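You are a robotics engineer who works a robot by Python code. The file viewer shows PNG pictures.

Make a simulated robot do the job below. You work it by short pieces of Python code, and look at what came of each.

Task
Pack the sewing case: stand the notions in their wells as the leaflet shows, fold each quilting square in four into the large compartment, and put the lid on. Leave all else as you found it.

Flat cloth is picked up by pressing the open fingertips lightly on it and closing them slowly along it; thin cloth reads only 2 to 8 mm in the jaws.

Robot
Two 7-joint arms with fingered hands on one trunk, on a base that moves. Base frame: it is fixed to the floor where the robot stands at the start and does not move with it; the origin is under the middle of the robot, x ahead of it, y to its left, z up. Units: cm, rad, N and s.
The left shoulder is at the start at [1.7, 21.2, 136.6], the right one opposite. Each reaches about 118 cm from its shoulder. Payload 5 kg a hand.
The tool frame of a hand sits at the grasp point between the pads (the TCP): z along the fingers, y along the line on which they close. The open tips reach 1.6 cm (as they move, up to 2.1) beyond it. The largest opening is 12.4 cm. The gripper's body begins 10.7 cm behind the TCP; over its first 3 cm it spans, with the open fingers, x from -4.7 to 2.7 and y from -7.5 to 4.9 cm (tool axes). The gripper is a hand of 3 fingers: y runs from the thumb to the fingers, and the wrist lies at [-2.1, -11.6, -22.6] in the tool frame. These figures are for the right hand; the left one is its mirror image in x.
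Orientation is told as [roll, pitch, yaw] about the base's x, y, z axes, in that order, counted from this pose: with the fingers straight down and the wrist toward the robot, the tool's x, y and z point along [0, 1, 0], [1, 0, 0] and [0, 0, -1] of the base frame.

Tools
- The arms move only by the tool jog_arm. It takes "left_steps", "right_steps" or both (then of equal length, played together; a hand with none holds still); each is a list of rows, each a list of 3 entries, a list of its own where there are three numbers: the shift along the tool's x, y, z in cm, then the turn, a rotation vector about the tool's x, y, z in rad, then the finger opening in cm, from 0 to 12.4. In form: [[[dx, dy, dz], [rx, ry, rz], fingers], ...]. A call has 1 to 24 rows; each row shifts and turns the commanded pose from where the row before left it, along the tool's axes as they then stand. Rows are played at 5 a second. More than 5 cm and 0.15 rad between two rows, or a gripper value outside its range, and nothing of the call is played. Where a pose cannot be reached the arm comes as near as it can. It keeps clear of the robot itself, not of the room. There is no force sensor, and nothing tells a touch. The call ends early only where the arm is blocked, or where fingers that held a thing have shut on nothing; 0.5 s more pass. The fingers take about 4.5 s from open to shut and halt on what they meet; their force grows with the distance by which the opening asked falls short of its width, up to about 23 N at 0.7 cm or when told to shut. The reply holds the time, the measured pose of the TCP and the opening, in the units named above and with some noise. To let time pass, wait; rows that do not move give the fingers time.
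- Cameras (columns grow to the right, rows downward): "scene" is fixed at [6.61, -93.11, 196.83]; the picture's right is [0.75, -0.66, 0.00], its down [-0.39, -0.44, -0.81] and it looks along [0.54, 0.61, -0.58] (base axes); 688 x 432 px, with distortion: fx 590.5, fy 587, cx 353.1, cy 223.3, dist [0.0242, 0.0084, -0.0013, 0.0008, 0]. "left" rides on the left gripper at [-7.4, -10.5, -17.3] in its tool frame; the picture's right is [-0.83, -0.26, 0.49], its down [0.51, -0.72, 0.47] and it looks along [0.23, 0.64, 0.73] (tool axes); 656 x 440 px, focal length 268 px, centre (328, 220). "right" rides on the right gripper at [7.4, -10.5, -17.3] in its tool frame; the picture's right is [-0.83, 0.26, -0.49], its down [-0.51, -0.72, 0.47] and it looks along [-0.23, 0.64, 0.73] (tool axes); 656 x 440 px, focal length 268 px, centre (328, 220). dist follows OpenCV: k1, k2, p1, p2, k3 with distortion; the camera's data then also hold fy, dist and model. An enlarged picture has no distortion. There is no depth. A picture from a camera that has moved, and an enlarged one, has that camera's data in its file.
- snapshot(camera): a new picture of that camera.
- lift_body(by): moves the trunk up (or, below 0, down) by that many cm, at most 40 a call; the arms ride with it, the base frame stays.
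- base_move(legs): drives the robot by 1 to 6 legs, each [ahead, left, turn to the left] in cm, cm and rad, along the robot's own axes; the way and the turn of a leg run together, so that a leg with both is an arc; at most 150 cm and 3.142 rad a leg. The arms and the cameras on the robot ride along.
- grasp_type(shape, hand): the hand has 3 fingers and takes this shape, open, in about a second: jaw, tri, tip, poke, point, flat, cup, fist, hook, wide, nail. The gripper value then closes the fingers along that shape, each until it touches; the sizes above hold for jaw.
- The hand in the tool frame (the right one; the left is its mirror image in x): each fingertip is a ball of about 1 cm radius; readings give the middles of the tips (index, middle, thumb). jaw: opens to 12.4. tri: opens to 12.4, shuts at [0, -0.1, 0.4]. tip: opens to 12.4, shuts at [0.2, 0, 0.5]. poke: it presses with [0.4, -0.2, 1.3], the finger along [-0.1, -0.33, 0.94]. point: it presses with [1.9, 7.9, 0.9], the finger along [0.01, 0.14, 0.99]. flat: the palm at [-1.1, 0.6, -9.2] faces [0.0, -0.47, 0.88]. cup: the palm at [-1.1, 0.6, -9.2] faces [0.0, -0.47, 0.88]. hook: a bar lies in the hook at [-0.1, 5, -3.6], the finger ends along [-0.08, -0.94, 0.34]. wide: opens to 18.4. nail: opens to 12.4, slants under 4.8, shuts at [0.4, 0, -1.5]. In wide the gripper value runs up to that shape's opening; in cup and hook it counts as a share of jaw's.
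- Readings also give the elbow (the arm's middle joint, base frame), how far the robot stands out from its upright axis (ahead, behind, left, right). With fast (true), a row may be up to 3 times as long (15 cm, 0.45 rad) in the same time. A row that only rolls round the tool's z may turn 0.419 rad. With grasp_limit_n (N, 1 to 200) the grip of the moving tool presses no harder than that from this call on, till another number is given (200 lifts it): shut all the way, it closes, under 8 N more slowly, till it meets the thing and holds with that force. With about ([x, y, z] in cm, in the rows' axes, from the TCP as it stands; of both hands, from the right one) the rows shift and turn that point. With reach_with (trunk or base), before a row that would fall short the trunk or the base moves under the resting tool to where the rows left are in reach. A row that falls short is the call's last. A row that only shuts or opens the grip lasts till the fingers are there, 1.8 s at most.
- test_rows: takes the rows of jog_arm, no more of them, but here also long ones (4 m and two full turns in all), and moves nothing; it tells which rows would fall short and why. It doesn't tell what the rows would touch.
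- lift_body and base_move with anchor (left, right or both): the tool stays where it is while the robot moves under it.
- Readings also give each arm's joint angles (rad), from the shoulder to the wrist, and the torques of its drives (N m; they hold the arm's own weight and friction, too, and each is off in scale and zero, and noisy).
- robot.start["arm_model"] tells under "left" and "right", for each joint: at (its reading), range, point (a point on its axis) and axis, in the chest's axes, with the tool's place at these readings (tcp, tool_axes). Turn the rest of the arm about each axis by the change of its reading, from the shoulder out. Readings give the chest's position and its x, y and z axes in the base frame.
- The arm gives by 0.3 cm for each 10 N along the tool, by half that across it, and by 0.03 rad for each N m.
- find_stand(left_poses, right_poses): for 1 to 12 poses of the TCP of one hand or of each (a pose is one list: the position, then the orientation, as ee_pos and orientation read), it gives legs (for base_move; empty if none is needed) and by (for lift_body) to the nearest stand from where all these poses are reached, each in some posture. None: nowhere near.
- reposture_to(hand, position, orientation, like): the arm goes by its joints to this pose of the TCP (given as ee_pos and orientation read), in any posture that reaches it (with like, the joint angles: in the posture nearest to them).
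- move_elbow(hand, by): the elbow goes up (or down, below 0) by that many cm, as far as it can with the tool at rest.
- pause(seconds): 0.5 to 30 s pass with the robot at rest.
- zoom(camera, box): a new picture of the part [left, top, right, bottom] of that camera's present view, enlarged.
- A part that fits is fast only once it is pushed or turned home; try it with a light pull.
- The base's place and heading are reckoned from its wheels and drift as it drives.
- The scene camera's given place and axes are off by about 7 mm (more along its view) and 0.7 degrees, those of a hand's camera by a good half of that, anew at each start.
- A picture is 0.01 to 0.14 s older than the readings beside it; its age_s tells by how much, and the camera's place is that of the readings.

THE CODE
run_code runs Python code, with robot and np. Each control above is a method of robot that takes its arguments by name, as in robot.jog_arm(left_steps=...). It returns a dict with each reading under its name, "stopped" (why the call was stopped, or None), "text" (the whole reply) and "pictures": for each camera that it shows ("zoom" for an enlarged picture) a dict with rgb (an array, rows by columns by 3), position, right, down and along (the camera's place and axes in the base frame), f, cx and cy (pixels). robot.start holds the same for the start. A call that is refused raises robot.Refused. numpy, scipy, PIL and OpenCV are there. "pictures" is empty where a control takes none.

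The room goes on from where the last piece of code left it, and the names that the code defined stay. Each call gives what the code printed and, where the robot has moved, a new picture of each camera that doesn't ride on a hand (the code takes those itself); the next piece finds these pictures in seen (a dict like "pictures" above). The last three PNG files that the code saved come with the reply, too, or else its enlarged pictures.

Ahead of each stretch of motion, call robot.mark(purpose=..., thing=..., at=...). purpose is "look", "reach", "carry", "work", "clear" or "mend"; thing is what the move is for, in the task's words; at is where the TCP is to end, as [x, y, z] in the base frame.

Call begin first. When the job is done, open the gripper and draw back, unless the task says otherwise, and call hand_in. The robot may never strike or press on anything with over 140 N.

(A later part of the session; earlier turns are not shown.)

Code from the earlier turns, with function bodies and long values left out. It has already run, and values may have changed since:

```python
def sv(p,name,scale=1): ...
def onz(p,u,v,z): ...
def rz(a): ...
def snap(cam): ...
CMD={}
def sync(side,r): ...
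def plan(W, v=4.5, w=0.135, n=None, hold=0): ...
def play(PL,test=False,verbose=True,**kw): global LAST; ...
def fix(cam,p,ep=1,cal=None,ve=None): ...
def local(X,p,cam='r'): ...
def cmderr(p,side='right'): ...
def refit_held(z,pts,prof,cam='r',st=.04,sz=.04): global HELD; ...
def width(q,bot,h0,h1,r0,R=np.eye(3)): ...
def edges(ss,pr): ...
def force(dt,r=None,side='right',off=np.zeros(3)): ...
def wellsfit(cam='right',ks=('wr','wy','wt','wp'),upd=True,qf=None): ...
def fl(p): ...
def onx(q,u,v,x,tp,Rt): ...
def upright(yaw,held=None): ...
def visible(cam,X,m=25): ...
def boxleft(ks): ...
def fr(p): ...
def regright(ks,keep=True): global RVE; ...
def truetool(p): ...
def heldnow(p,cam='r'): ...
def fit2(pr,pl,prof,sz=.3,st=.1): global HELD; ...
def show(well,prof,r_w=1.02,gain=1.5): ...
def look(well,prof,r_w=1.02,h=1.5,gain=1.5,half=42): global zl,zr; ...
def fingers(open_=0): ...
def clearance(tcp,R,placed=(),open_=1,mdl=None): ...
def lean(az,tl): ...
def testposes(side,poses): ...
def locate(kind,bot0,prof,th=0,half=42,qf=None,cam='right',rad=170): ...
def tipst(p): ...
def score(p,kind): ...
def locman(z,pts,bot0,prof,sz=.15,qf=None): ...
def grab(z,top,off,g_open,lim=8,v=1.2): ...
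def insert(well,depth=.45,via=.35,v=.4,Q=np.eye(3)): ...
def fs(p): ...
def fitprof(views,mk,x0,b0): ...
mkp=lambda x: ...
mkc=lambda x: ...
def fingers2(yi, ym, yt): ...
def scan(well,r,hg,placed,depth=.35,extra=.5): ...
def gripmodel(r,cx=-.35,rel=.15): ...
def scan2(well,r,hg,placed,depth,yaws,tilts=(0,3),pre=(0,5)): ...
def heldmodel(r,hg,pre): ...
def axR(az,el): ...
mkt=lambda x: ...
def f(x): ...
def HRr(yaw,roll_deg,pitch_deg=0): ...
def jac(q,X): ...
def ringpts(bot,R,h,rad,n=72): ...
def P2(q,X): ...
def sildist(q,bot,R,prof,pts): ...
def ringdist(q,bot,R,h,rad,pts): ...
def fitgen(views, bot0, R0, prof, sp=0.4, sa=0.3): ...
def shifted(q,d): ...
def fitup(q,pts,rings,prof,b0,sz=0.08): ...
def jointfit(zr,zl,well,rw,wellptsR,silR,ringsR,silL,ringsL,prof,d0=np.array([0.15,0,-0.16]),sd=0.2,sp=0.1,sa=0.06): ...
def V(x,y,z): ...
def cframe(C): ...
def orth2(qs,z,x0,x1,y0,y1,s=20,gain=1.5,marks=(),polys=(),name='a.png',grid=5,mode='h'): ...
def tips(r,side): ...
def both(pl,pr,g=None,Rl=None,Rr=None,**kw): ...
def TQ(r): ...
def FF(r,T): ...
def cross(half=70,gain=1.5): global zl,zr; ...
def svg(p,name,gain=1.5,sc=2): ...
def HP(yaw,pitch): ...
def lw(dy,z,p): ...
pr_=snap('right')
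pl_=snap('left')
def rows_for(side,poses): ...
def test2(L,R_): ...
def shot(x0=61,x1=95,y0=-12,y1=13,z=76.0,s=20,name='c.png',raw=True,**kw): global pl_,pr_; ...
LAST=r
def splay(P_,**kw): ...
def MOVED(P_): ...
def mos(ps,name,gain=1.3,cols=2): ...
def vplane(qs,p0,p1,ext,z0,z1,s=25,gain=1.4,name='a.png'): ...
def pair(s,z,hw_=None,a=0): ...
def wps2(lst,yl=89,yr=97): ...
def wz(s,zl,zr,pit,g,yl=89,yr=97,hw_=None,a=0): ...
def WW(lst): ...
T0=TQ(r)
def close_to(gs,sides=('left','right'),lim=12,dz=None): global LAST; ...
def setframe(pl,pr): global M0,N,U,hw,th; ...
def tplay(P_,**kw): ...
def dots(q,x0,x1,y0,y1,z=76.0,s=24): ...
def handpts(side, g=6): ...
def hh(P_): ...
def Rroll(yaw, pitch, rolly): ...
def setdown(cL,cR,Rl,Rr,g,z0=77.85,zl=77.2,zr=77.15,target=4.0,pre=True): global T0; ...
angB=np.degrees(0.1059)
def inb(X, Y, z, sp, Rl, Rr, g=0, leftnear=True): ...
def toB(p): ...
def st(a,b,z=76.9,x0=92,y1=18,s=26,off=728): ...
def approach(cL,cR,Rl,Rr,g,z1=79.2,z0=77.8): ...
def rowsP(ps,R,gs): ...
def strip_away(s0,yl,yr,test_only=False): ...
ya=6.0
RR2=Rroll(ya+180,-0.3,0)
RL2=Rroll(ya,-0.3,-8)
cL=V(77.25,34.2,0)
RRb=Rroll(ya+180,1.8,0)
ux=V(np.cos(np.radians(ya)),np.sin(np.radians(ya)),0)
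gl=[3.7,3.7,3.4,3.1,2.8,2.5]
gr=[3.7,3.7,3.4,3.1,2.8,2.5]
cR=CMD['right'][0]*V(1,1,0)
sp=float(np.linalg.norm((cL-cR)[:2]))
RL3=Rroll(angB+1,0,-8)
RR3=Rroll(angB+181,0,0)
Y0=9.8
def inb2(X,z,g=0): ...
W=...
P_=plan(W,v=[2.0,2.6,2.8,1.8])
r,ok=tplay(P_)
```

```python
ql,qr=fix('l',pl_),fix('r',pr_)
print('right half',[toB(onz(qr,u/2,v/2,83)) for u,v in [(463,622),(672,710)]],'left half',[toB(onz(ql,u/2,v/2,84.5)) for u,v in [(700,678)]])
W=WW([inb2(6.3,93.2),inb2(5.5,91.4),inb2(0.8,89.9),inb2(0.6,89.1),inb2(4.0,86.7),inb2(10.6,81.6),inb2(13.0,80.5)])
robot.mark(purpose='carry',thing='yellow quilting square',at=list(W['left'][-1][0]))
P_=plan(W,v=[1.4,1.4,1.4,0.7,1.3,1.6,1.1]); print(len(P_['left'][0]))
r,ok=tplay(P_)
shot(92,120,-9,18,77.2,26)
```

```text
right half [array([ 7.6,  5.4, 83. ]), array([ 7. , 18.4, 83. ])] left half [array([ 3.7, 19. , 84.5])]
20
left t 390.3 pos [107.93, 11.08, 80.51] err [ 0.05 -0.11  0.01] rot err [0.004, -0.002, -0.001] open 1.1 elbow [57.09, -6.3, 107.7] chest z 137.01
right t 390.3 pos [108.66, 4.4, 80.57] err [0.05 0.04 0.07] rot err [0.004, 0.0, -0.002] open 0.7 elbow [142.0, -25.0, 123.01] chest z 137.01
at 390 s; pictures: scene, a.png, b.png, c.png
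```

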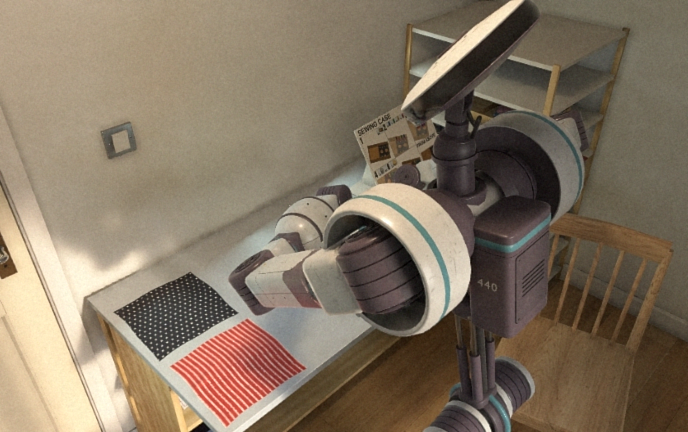

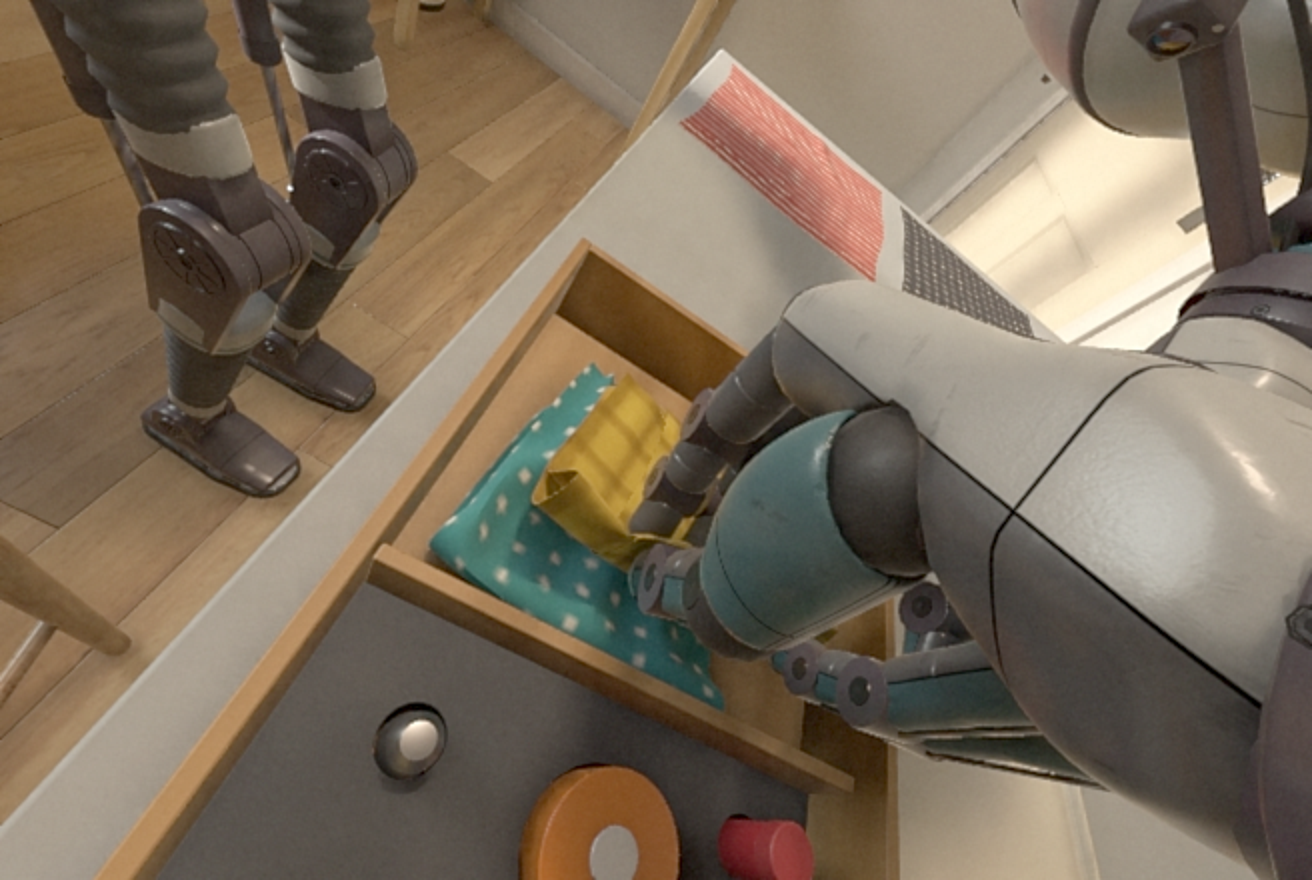

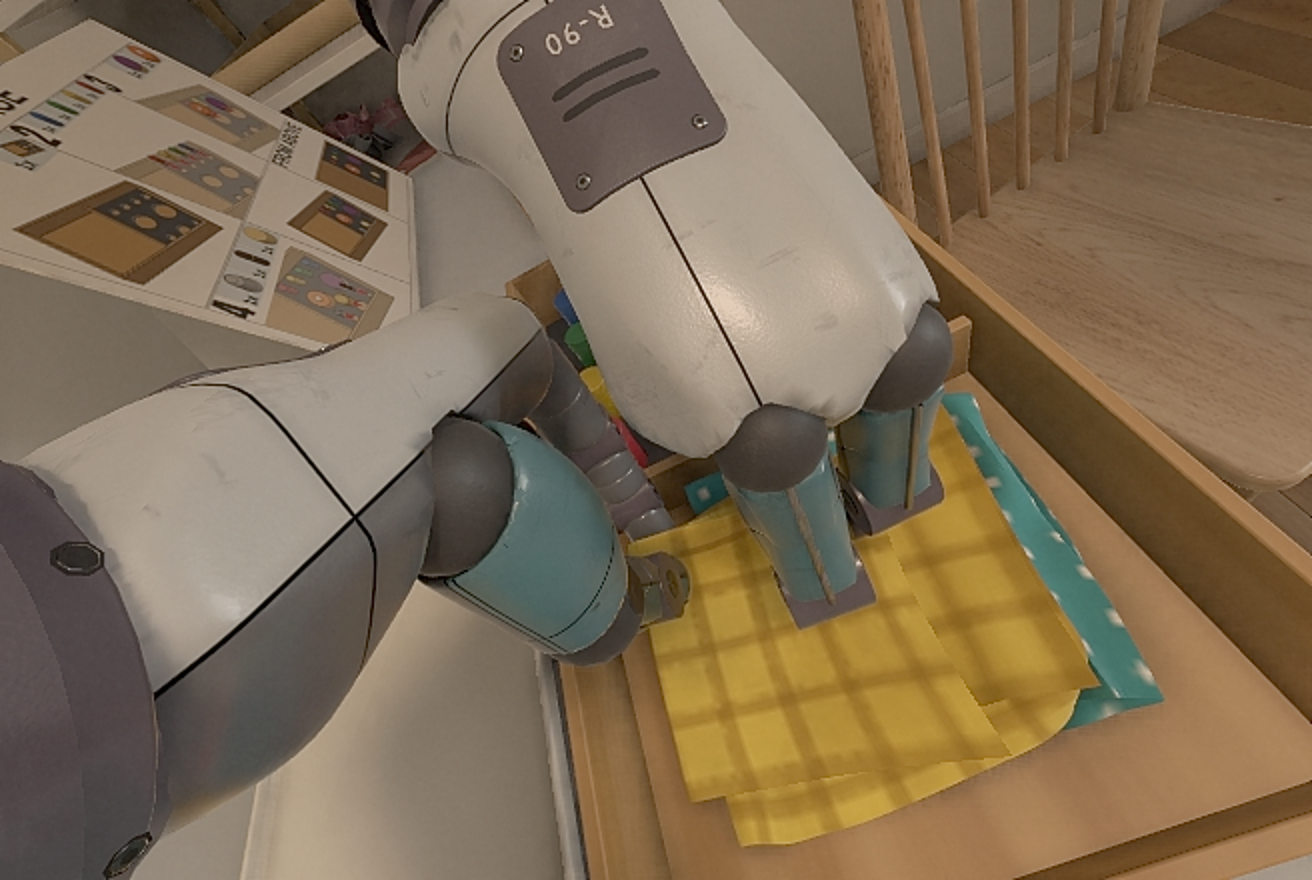

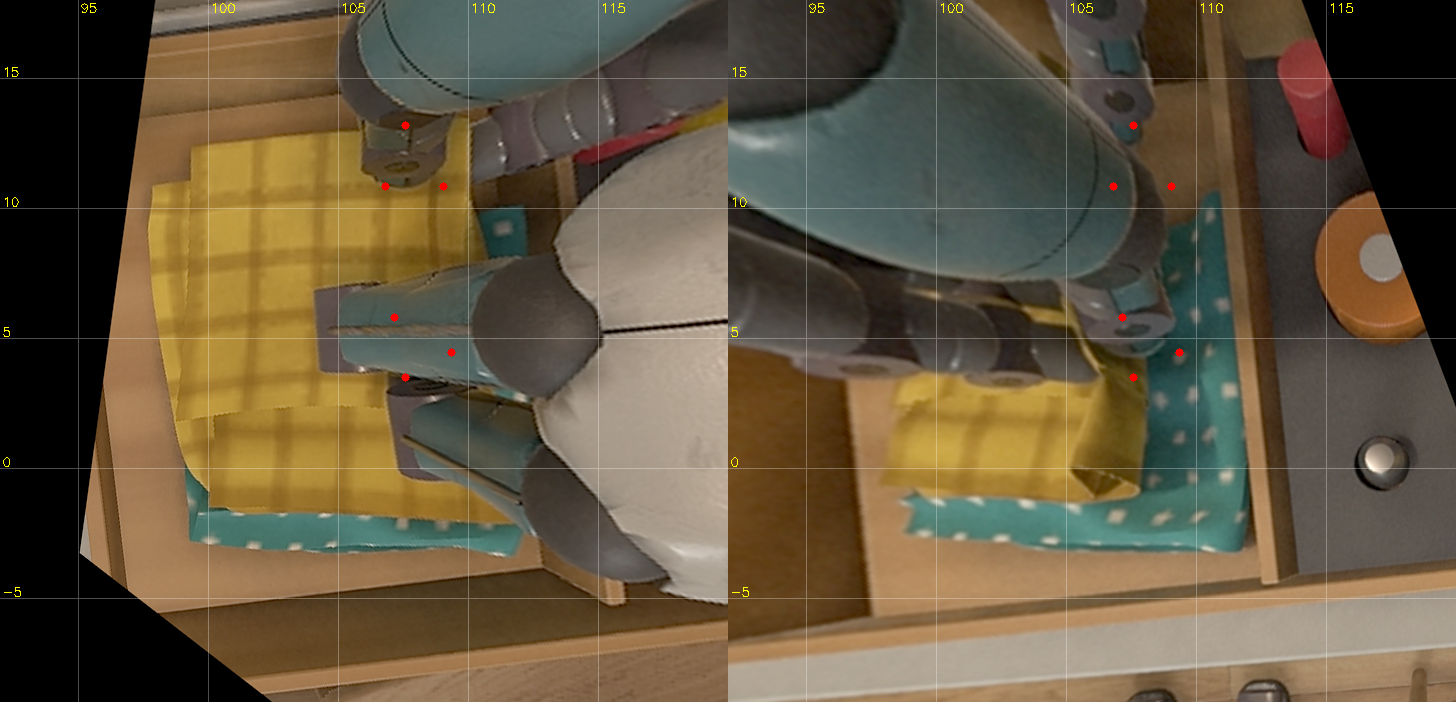

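```python
W=WW([inb2(13.3,80.5,2.4)])
robot.mark(purpose='clear',thing='yellow quilting square',at=list(W['left'][-1][0]))
r,ok=splay(plan(W,n=4))
a,b=inb2(13.3,85,3.0)
W={'left':[a,(V(96,11,88),Rroll(15,0,-5),3),(V(83,7,89),HP(45,0),3)],'right':[b,(V(108,3.5,88),HP(176,0),3),(V(104,7,90),HP(145,0),3)]}
robot.mark(purpose='clear',thing='yellow quilting square',at=list(W['left'][-1][0]))
P_=plan(W,v=[1.5,3.2,4]); print(hh(P_))
r,ok=tplay(P_)
shot(92,120,-9,18,77.5,26)
```

```text
left t 392.2 pos [108.23, 11.14, 80.48] err [ 0.05 -0.08 -0.02] rot err [0.006, -0.001, -0.001] open 2.23 elbow [57.49, -6.32, 107.71] chest z 137.01
right t 392.2 pos [108.96, 4.4, 80.59] err [0.06 0.01 0.09] rot err [0.003, -0.002, -0.001] open 2.45 elbow [142.11, -25.0, 123.11] chest z 137.01
[1.1, 1.1, 1.1, 1.2, 1.6, 2.4, 3.4, 3.6, 4.5, 6.4, 8.4, 9.6]
left t 395.1 pos [83.02, 6.98, 89.02] err [ 0.02 -0.02  0.02] rot err [-0.001, -0.006, -0.001] open 2.83 elbow [31.89, -15.3, 107.9] chest z 137.04
right t 395.1 pos [104.0, 6.97, 90.11] err [ 0.   -0.03  0.11] rot err [0.0, -0.003, -0.002] open 3.08 elbow [144.1, -27.39, 127.89] chest z 137.04
at 395 s; pictures: scene, a.png, b.png, c.png
```

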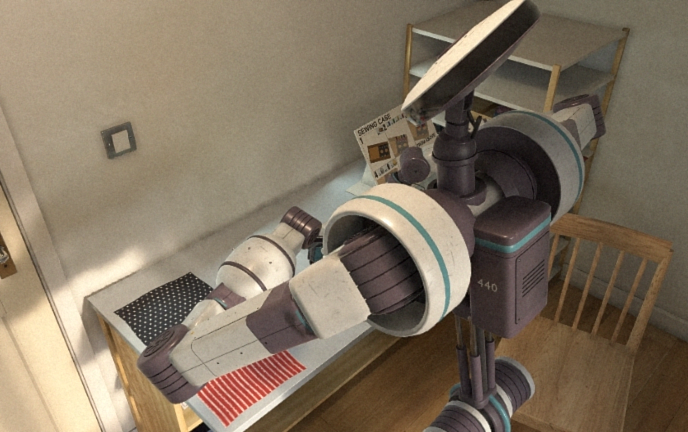

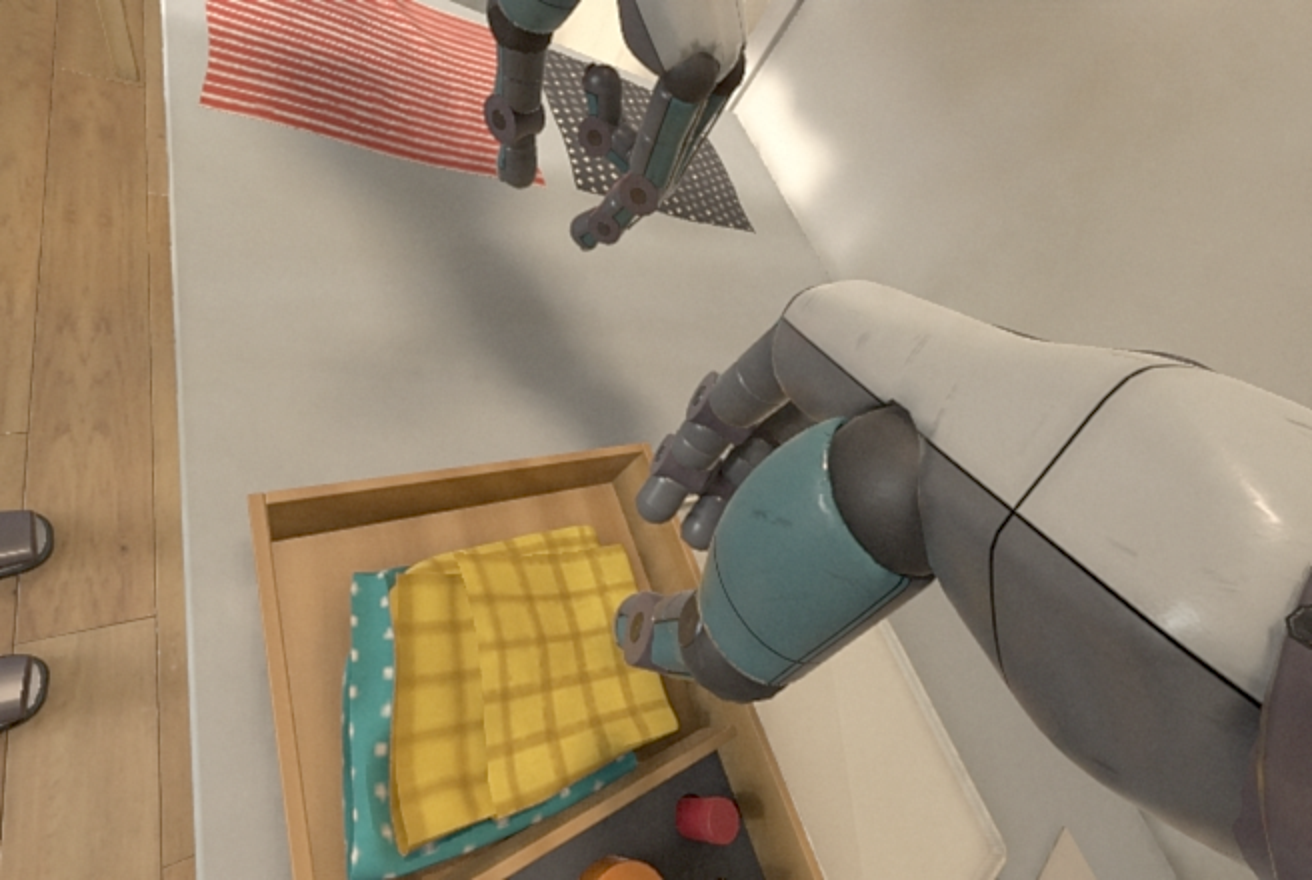

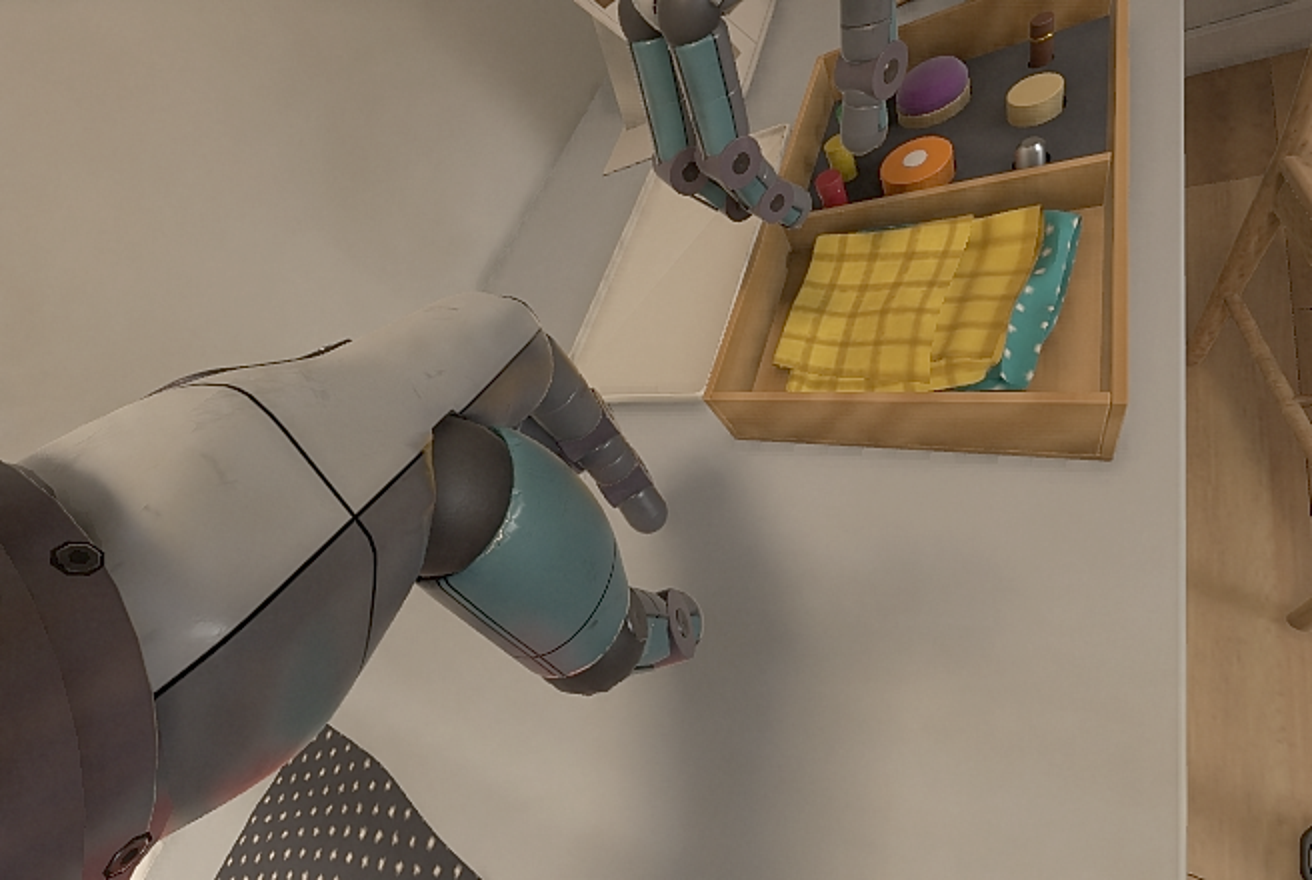

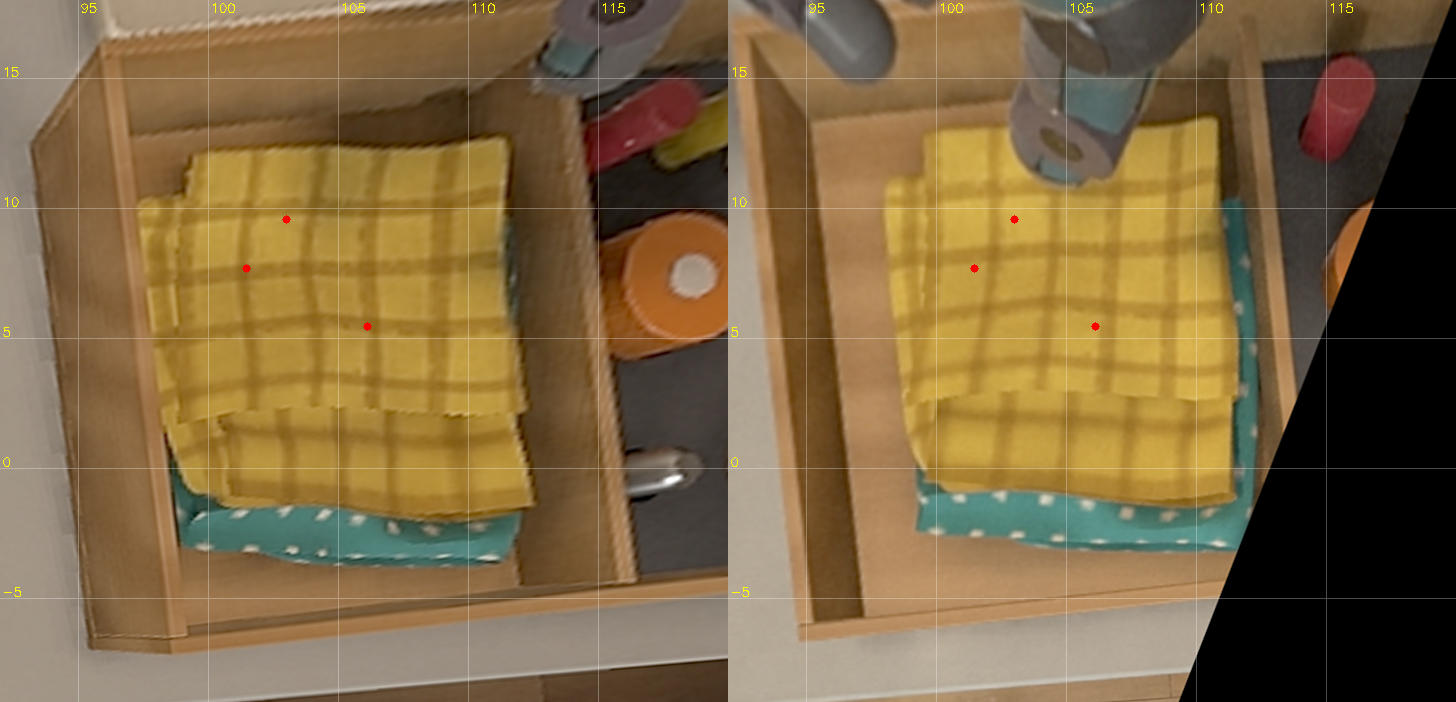

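```python
s_=snap('scene'); sv(s_,'a.png',2)
print(LAST['text'])
```

```text
t: 395.1
left_ee_pos: [83.02, 6.98, 89.02]
left_orientation: [-0.005, -0.003, 0.784]
left_opening: 2.83
left_shape: tip
left_fingertips: [[-0.22, 2.37, 0.46], [1.27, -0.41, -5.79], [0.03, -2.55, 0.35]]
left_joint angles: [0.983, 0.553, -1.302, 2.049, 0.613, -1.127, 0.541]
left_joint torques: [23.19, 2.42, 17.92, 8.57, -0.45, 0.78, 0.02]
left_elbow: [31.89, -15.3, 107.9]
right_ee_pos: [104.0, 6.97, 90.11]
right_orientation: [-0.002, 0.002, 2.529]
right_opening: 3.08
right_shape: jaw
right_fingertips: [[0.86, 2.5, 0.51], [-1.56, 2.32, 0.53], [0.03, -2.6, 0.35]]
right_joint angles: [0.908, 1.368, -1.22, 2.11, 1.274, -0.613, -0.155]
right_joint torques: [16.31, 23.6, 20.55, 6.99, 0.54, 1.24, 0.32]
right_elbow: [144.1, -27.39, 127.89]
left joints allow a turn about the tool's z of: [3.665, -1.222]
right joints allow a turn about the tool's z of: [2.618, -3.316]
trunk travel left (down, up): [-54.9, 1.4]
robot x, y, heading: [77.9, -44.78, 1.665]
stands out: [57.0, 26.0, 52.0, 76.0]
chest position: [77.97, -44.7, 137.04]
chest axes: [[-0.0857, 0.9807, -0.1759], [-0.9962, -0.0871, 0.0], [-0.0153, 0.1752, 0.9844]]
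at 395 s; pictures: a.png
```

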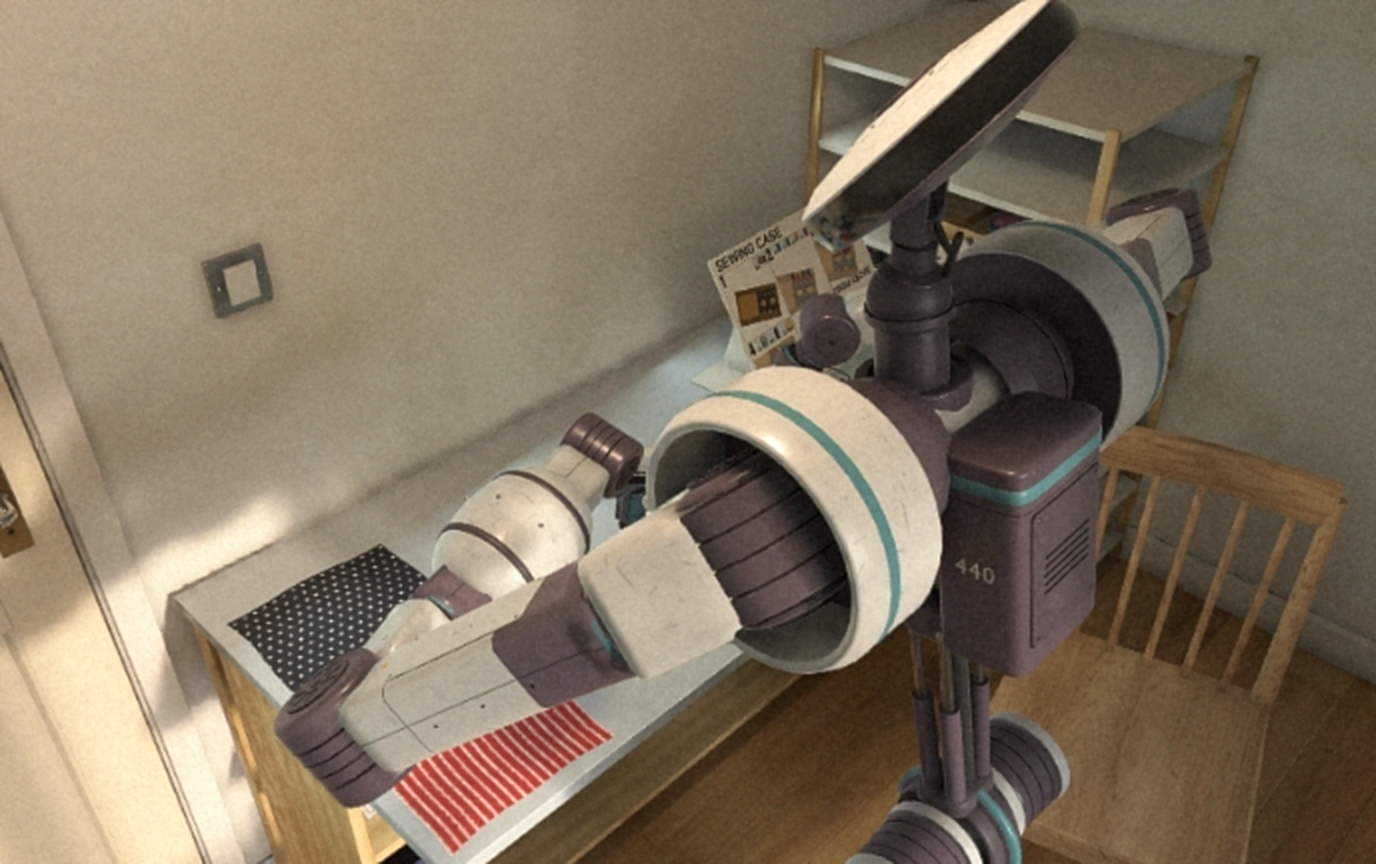

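```python
RL=HP(91,0); RR=HP(96,0)
P_=plan({'left':[(V(62,2,88),HP(68,0),3.0),(V(42,-3.5,84),RL,3.0)],'right':[(V(84,2.5,89),HP(120,0),3.0),(V(62.4,-2,84),RR,3.0)]},v=4.5)
print(len(P_['left'][0]),hh(P_))
play(P_,test=True)
test2([(V(42,-3.5,84),RL,3),(V(41.6,0.9,77.1),RL,3),(V(41.6,0.9,90.5),RL,0),(V(68,2,90.5),RL,0)],[(V(62.4,-2,84),RR,3),(V(62,2.4,77.1),RR,3),(V(62,2.4,90.5),RR,0),(V(88.4,3.5,90.5),RR,0)])
```

```text
11 [9.9, 10.6, 11.3, 12.1, 12.6, 10.4, 8.1, 5.8, 3.6, 1.5, 0.6]
every row is in reach
left fingertips at the last pose, as now bent (base frame): [[42.2, -1.1, 83.5], [40.7, -3.9, 89.7], [42.0, -6.1, 83.6]]
right fingertips at the last pose, as now bent (base frame): [[61.4, 0.4, 83.5], [63.7, 0.6, 83.5], [62.7, -4.5, 83.7]]
every row is in reach
at 395 s; pictures: scene
```

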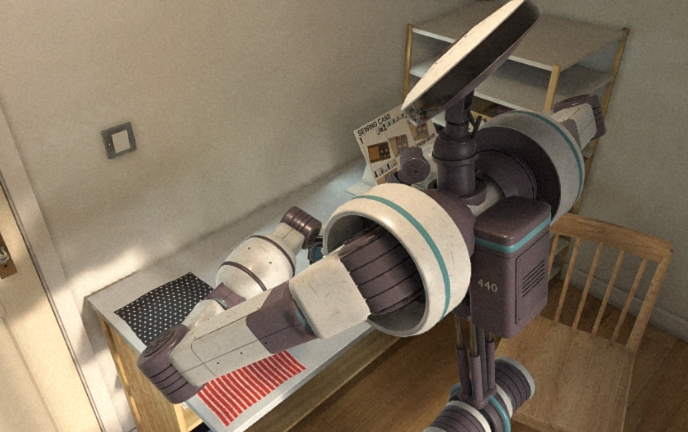

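```python
robot.mark(purpose='reach',thing='red quilting square',at=[62.0,2.4,77.2])
r,ok=splay(P_)
shot(34,70,-16,20,z=75.9,s=18)
```

```text
left t 397.7 pos [41.99, -3.51, 84.07] err [-0.01 -0.01  0.07] rot err [0.002, -0.005, -0.005] open 2.83 elbow [10.2, -42.39, 125.0] chest z 136.99
right t 397.7 pos [62.38, -2.0, 84.11] err [-0.02  0.    0.11] rot err [-0.0, 0.001, -0.002] open 3.08 elbow [108.7, -16.7, 96.39] chest z 136.99
at 398 s; pictures: scene, a.png, b.png, c.png
```

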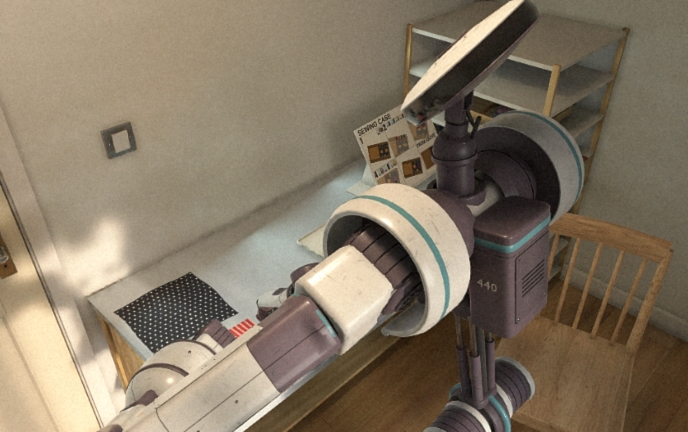

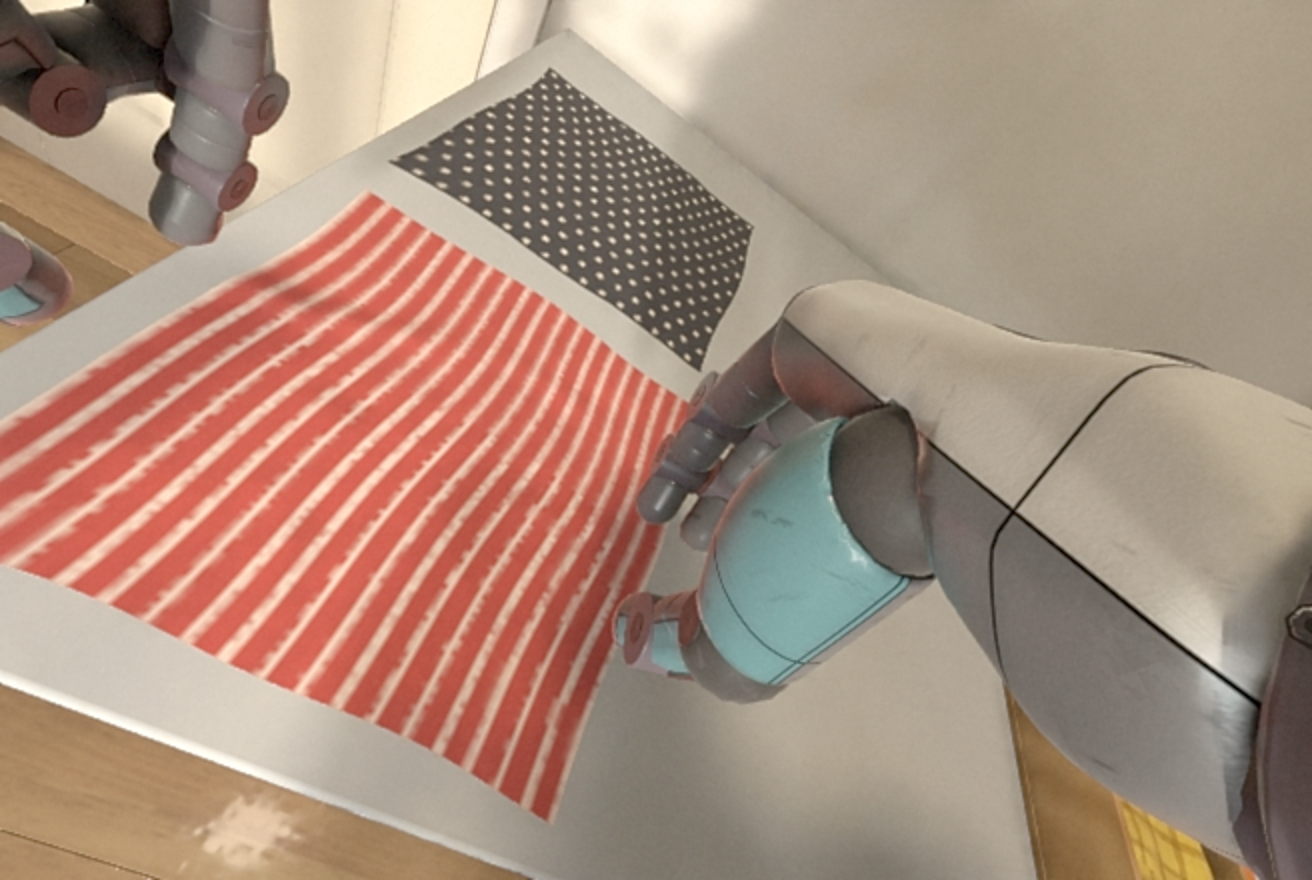

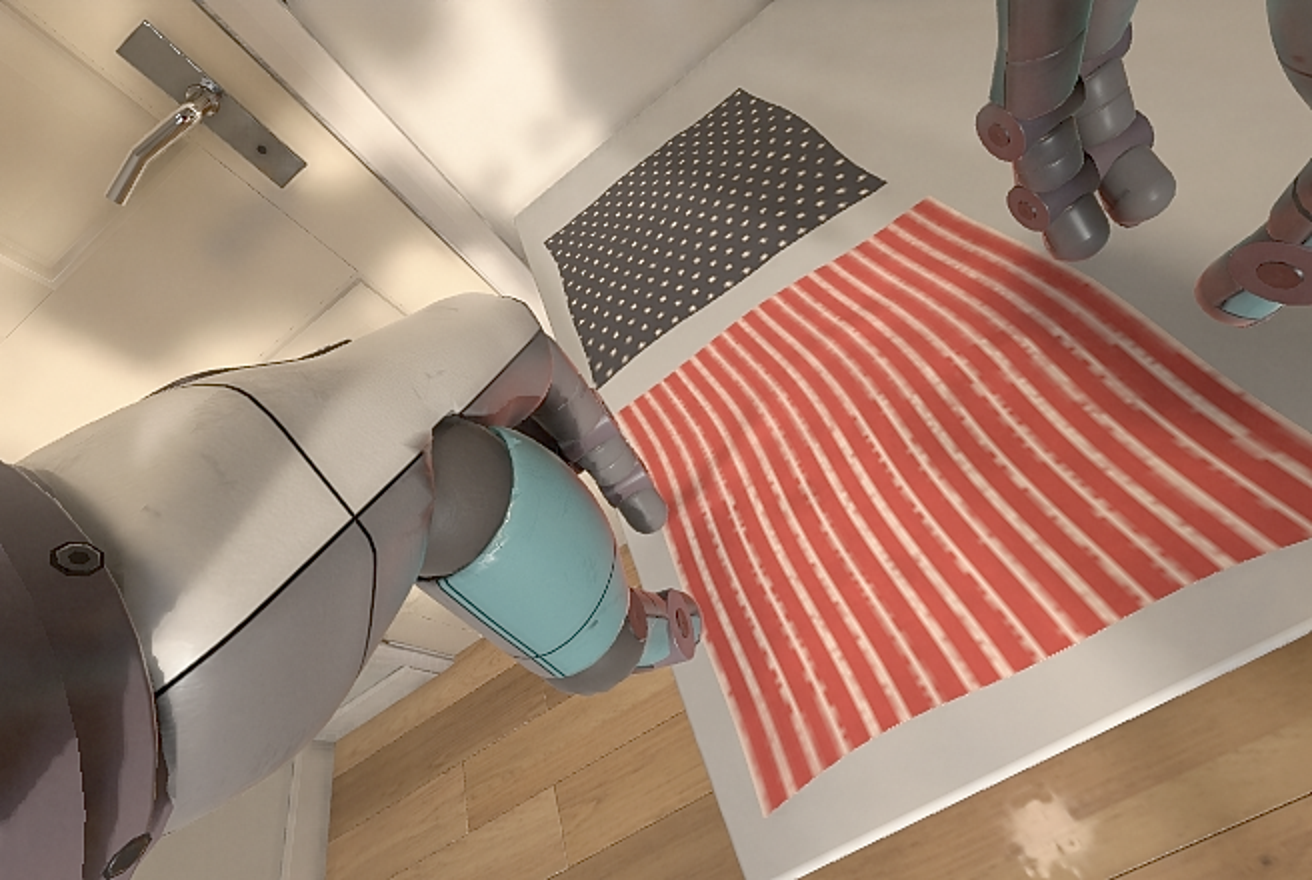

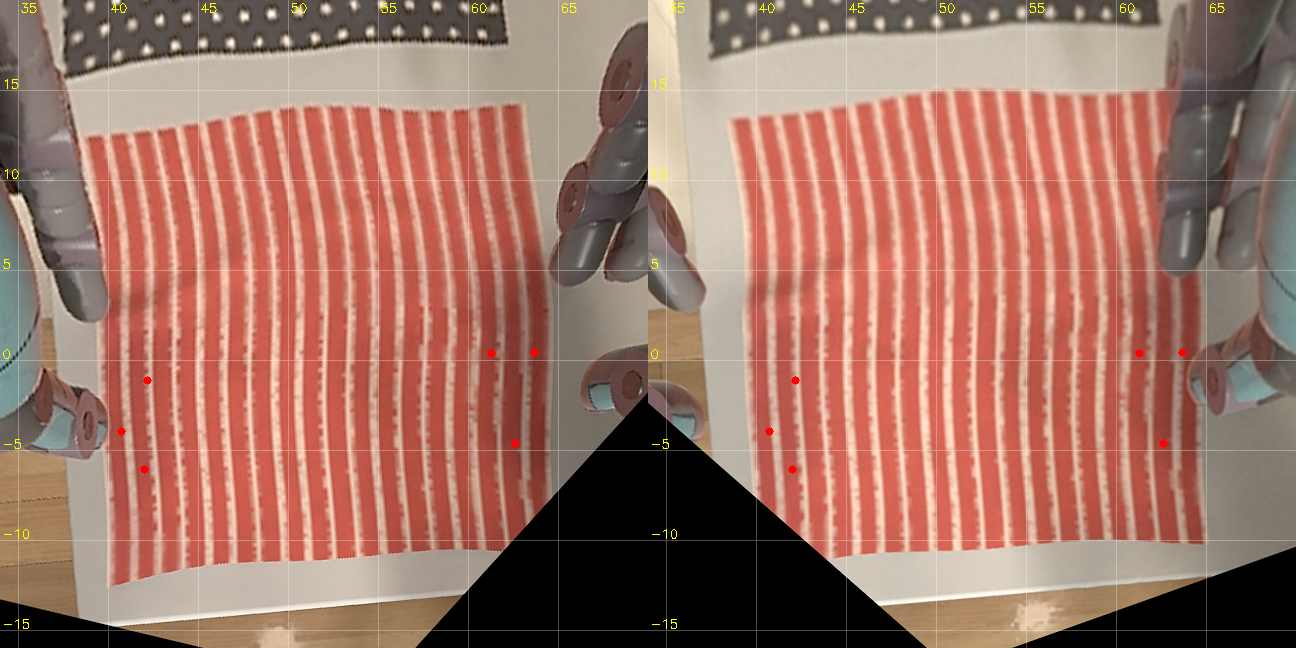

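```python
midL=V(41.75,0.3,0); midR=V(62.05,2.4,0)
RL=HP(91,-0.5); RR=HP(96,-0.5)
cL=midL+V(0,0.3,0); cR=midR+V(-0.03,0.3,0)
g=3.3
r,ok=approach(cL,cR,RL,RR,g)
r,F=setdown(cL,cR,RL,RR,g,zl=77.12,zr=77.2,pre=False)
print(tips(r,'left'),tips(r,'right'))
shot(34,70,-16,20,z=75.9,s=18,raw=False)
```

```text
left t 399.4 pos [41.71, 0.6, 77.83] err [-0.04  0.    0.03] rot err [-0.0, -0.0, 0.002] open 3.1 elbow [12.21, -40.0, 119.29] chest z 137.0
right t 399.4 pos [62.08, 2.68, 77.8] err [ 0.06 -0.02  0.  ] rot err [-0.0, -0.002, 0.002] open 3.3 elbow [108.7, -16.59, 96.42] chest z 137.0
left t 400.2 pos [41.73, 0.64, 77.32] err [-0.02  0.04  0.2 ] rot err [0.006, 0.0, 0.002] open 3.2 elbow [12.39, -40.0, 118.88] chest z 136.99
right t 400.2 pos [62.06, 2.66, 77.41] err [ 0.04 -0.04  0.21] rot err [0.002, 0.0, -0.001] open 3.4 elbow [108.69, -16.8, 96.38] chest z 136.99
{'left': array([-1.3,  1.2,  3.6]), 'right': array([ 0.3, -0.6,  7.6])}
[[-0.09, 2.55, 0.46], [1.27, -0.41, -5.79], [0.03, -2.7, 0.23]] [[0.78, 2.59, 0.48], [-1.53, 2.63, 0.52], [-0.01, -2.66, 0.34]]
[array([41.78,  3.19, 76.84]), array([40.47,  0.26, 83.11]), array([41.75, -2.06, 77.11])] [array([61.01,  5.15, 76.91]), array([63.31,  5.43, 76.87]), array([62.35,  0.01, 77.09])]
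at 400 s; pictures: scene, c.png
```

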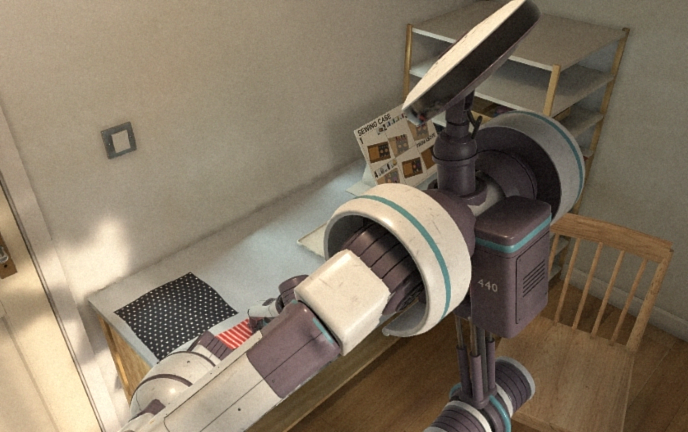

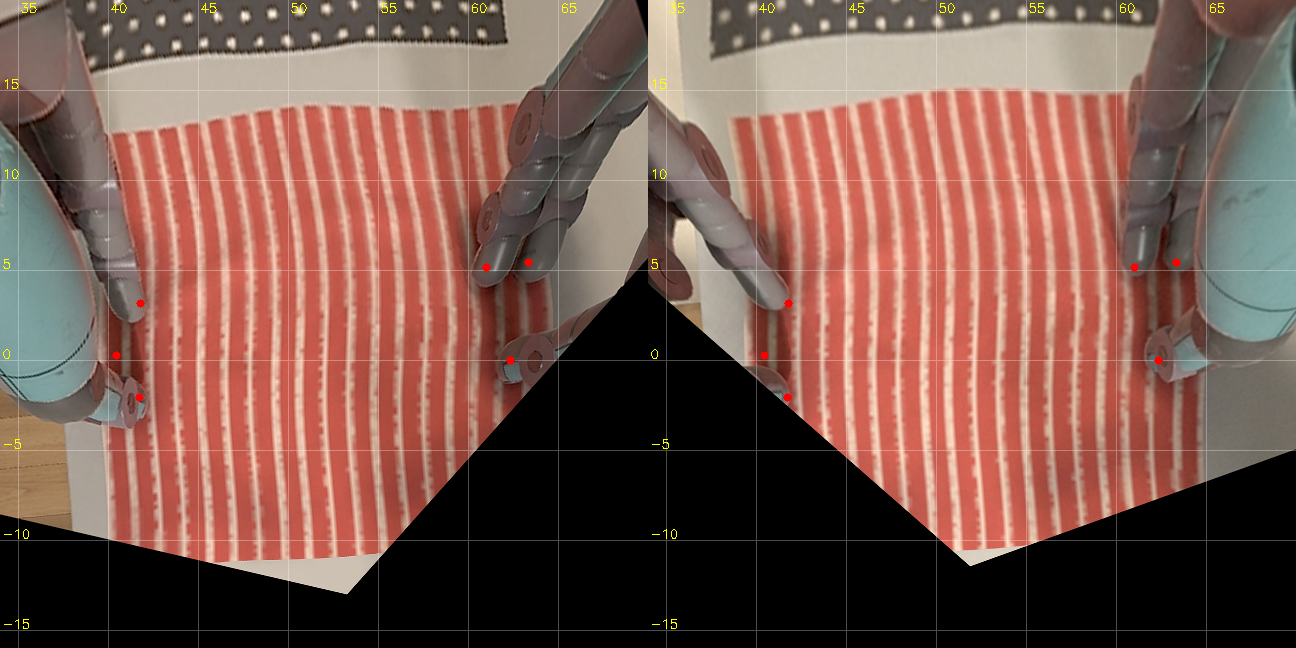

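```python
robot.mark(purpose='work',thing='red quilting square',at=[62.0,2.7,77.2])
pl0,pr0=pl_,pr_
r=close_to([2.95,2.6,2.25,1.9],dz={'left':[0.07,0.03,0.02,0.0],'right':[0,0,0,0]})
print(FF(r,T0))
shot(34,70,-16,20,z=75.9,s=18,raw=True)
```

```text
left t 401.8 open 1.5 [[-0.25, 1.16, 0.23], [1.27, -0.28, -6.91], [-0.08, -1.44, 0.23]] [41.7, 0.6, 77.19] None
right t 401.8 open 1.45 [[0.76, 1.25, 0.33], [-1.5, 1.52, 0.34], [0.09, -1.11, 0.18]] [62.09, 2.65, 77.28] None
{'left': array([-0.1,  1.1,  1.8]), 'right': array([ 0.5, -0.9,  3. ])}
at 402 s; pictures: scene, a.png, b.png, c.png
```

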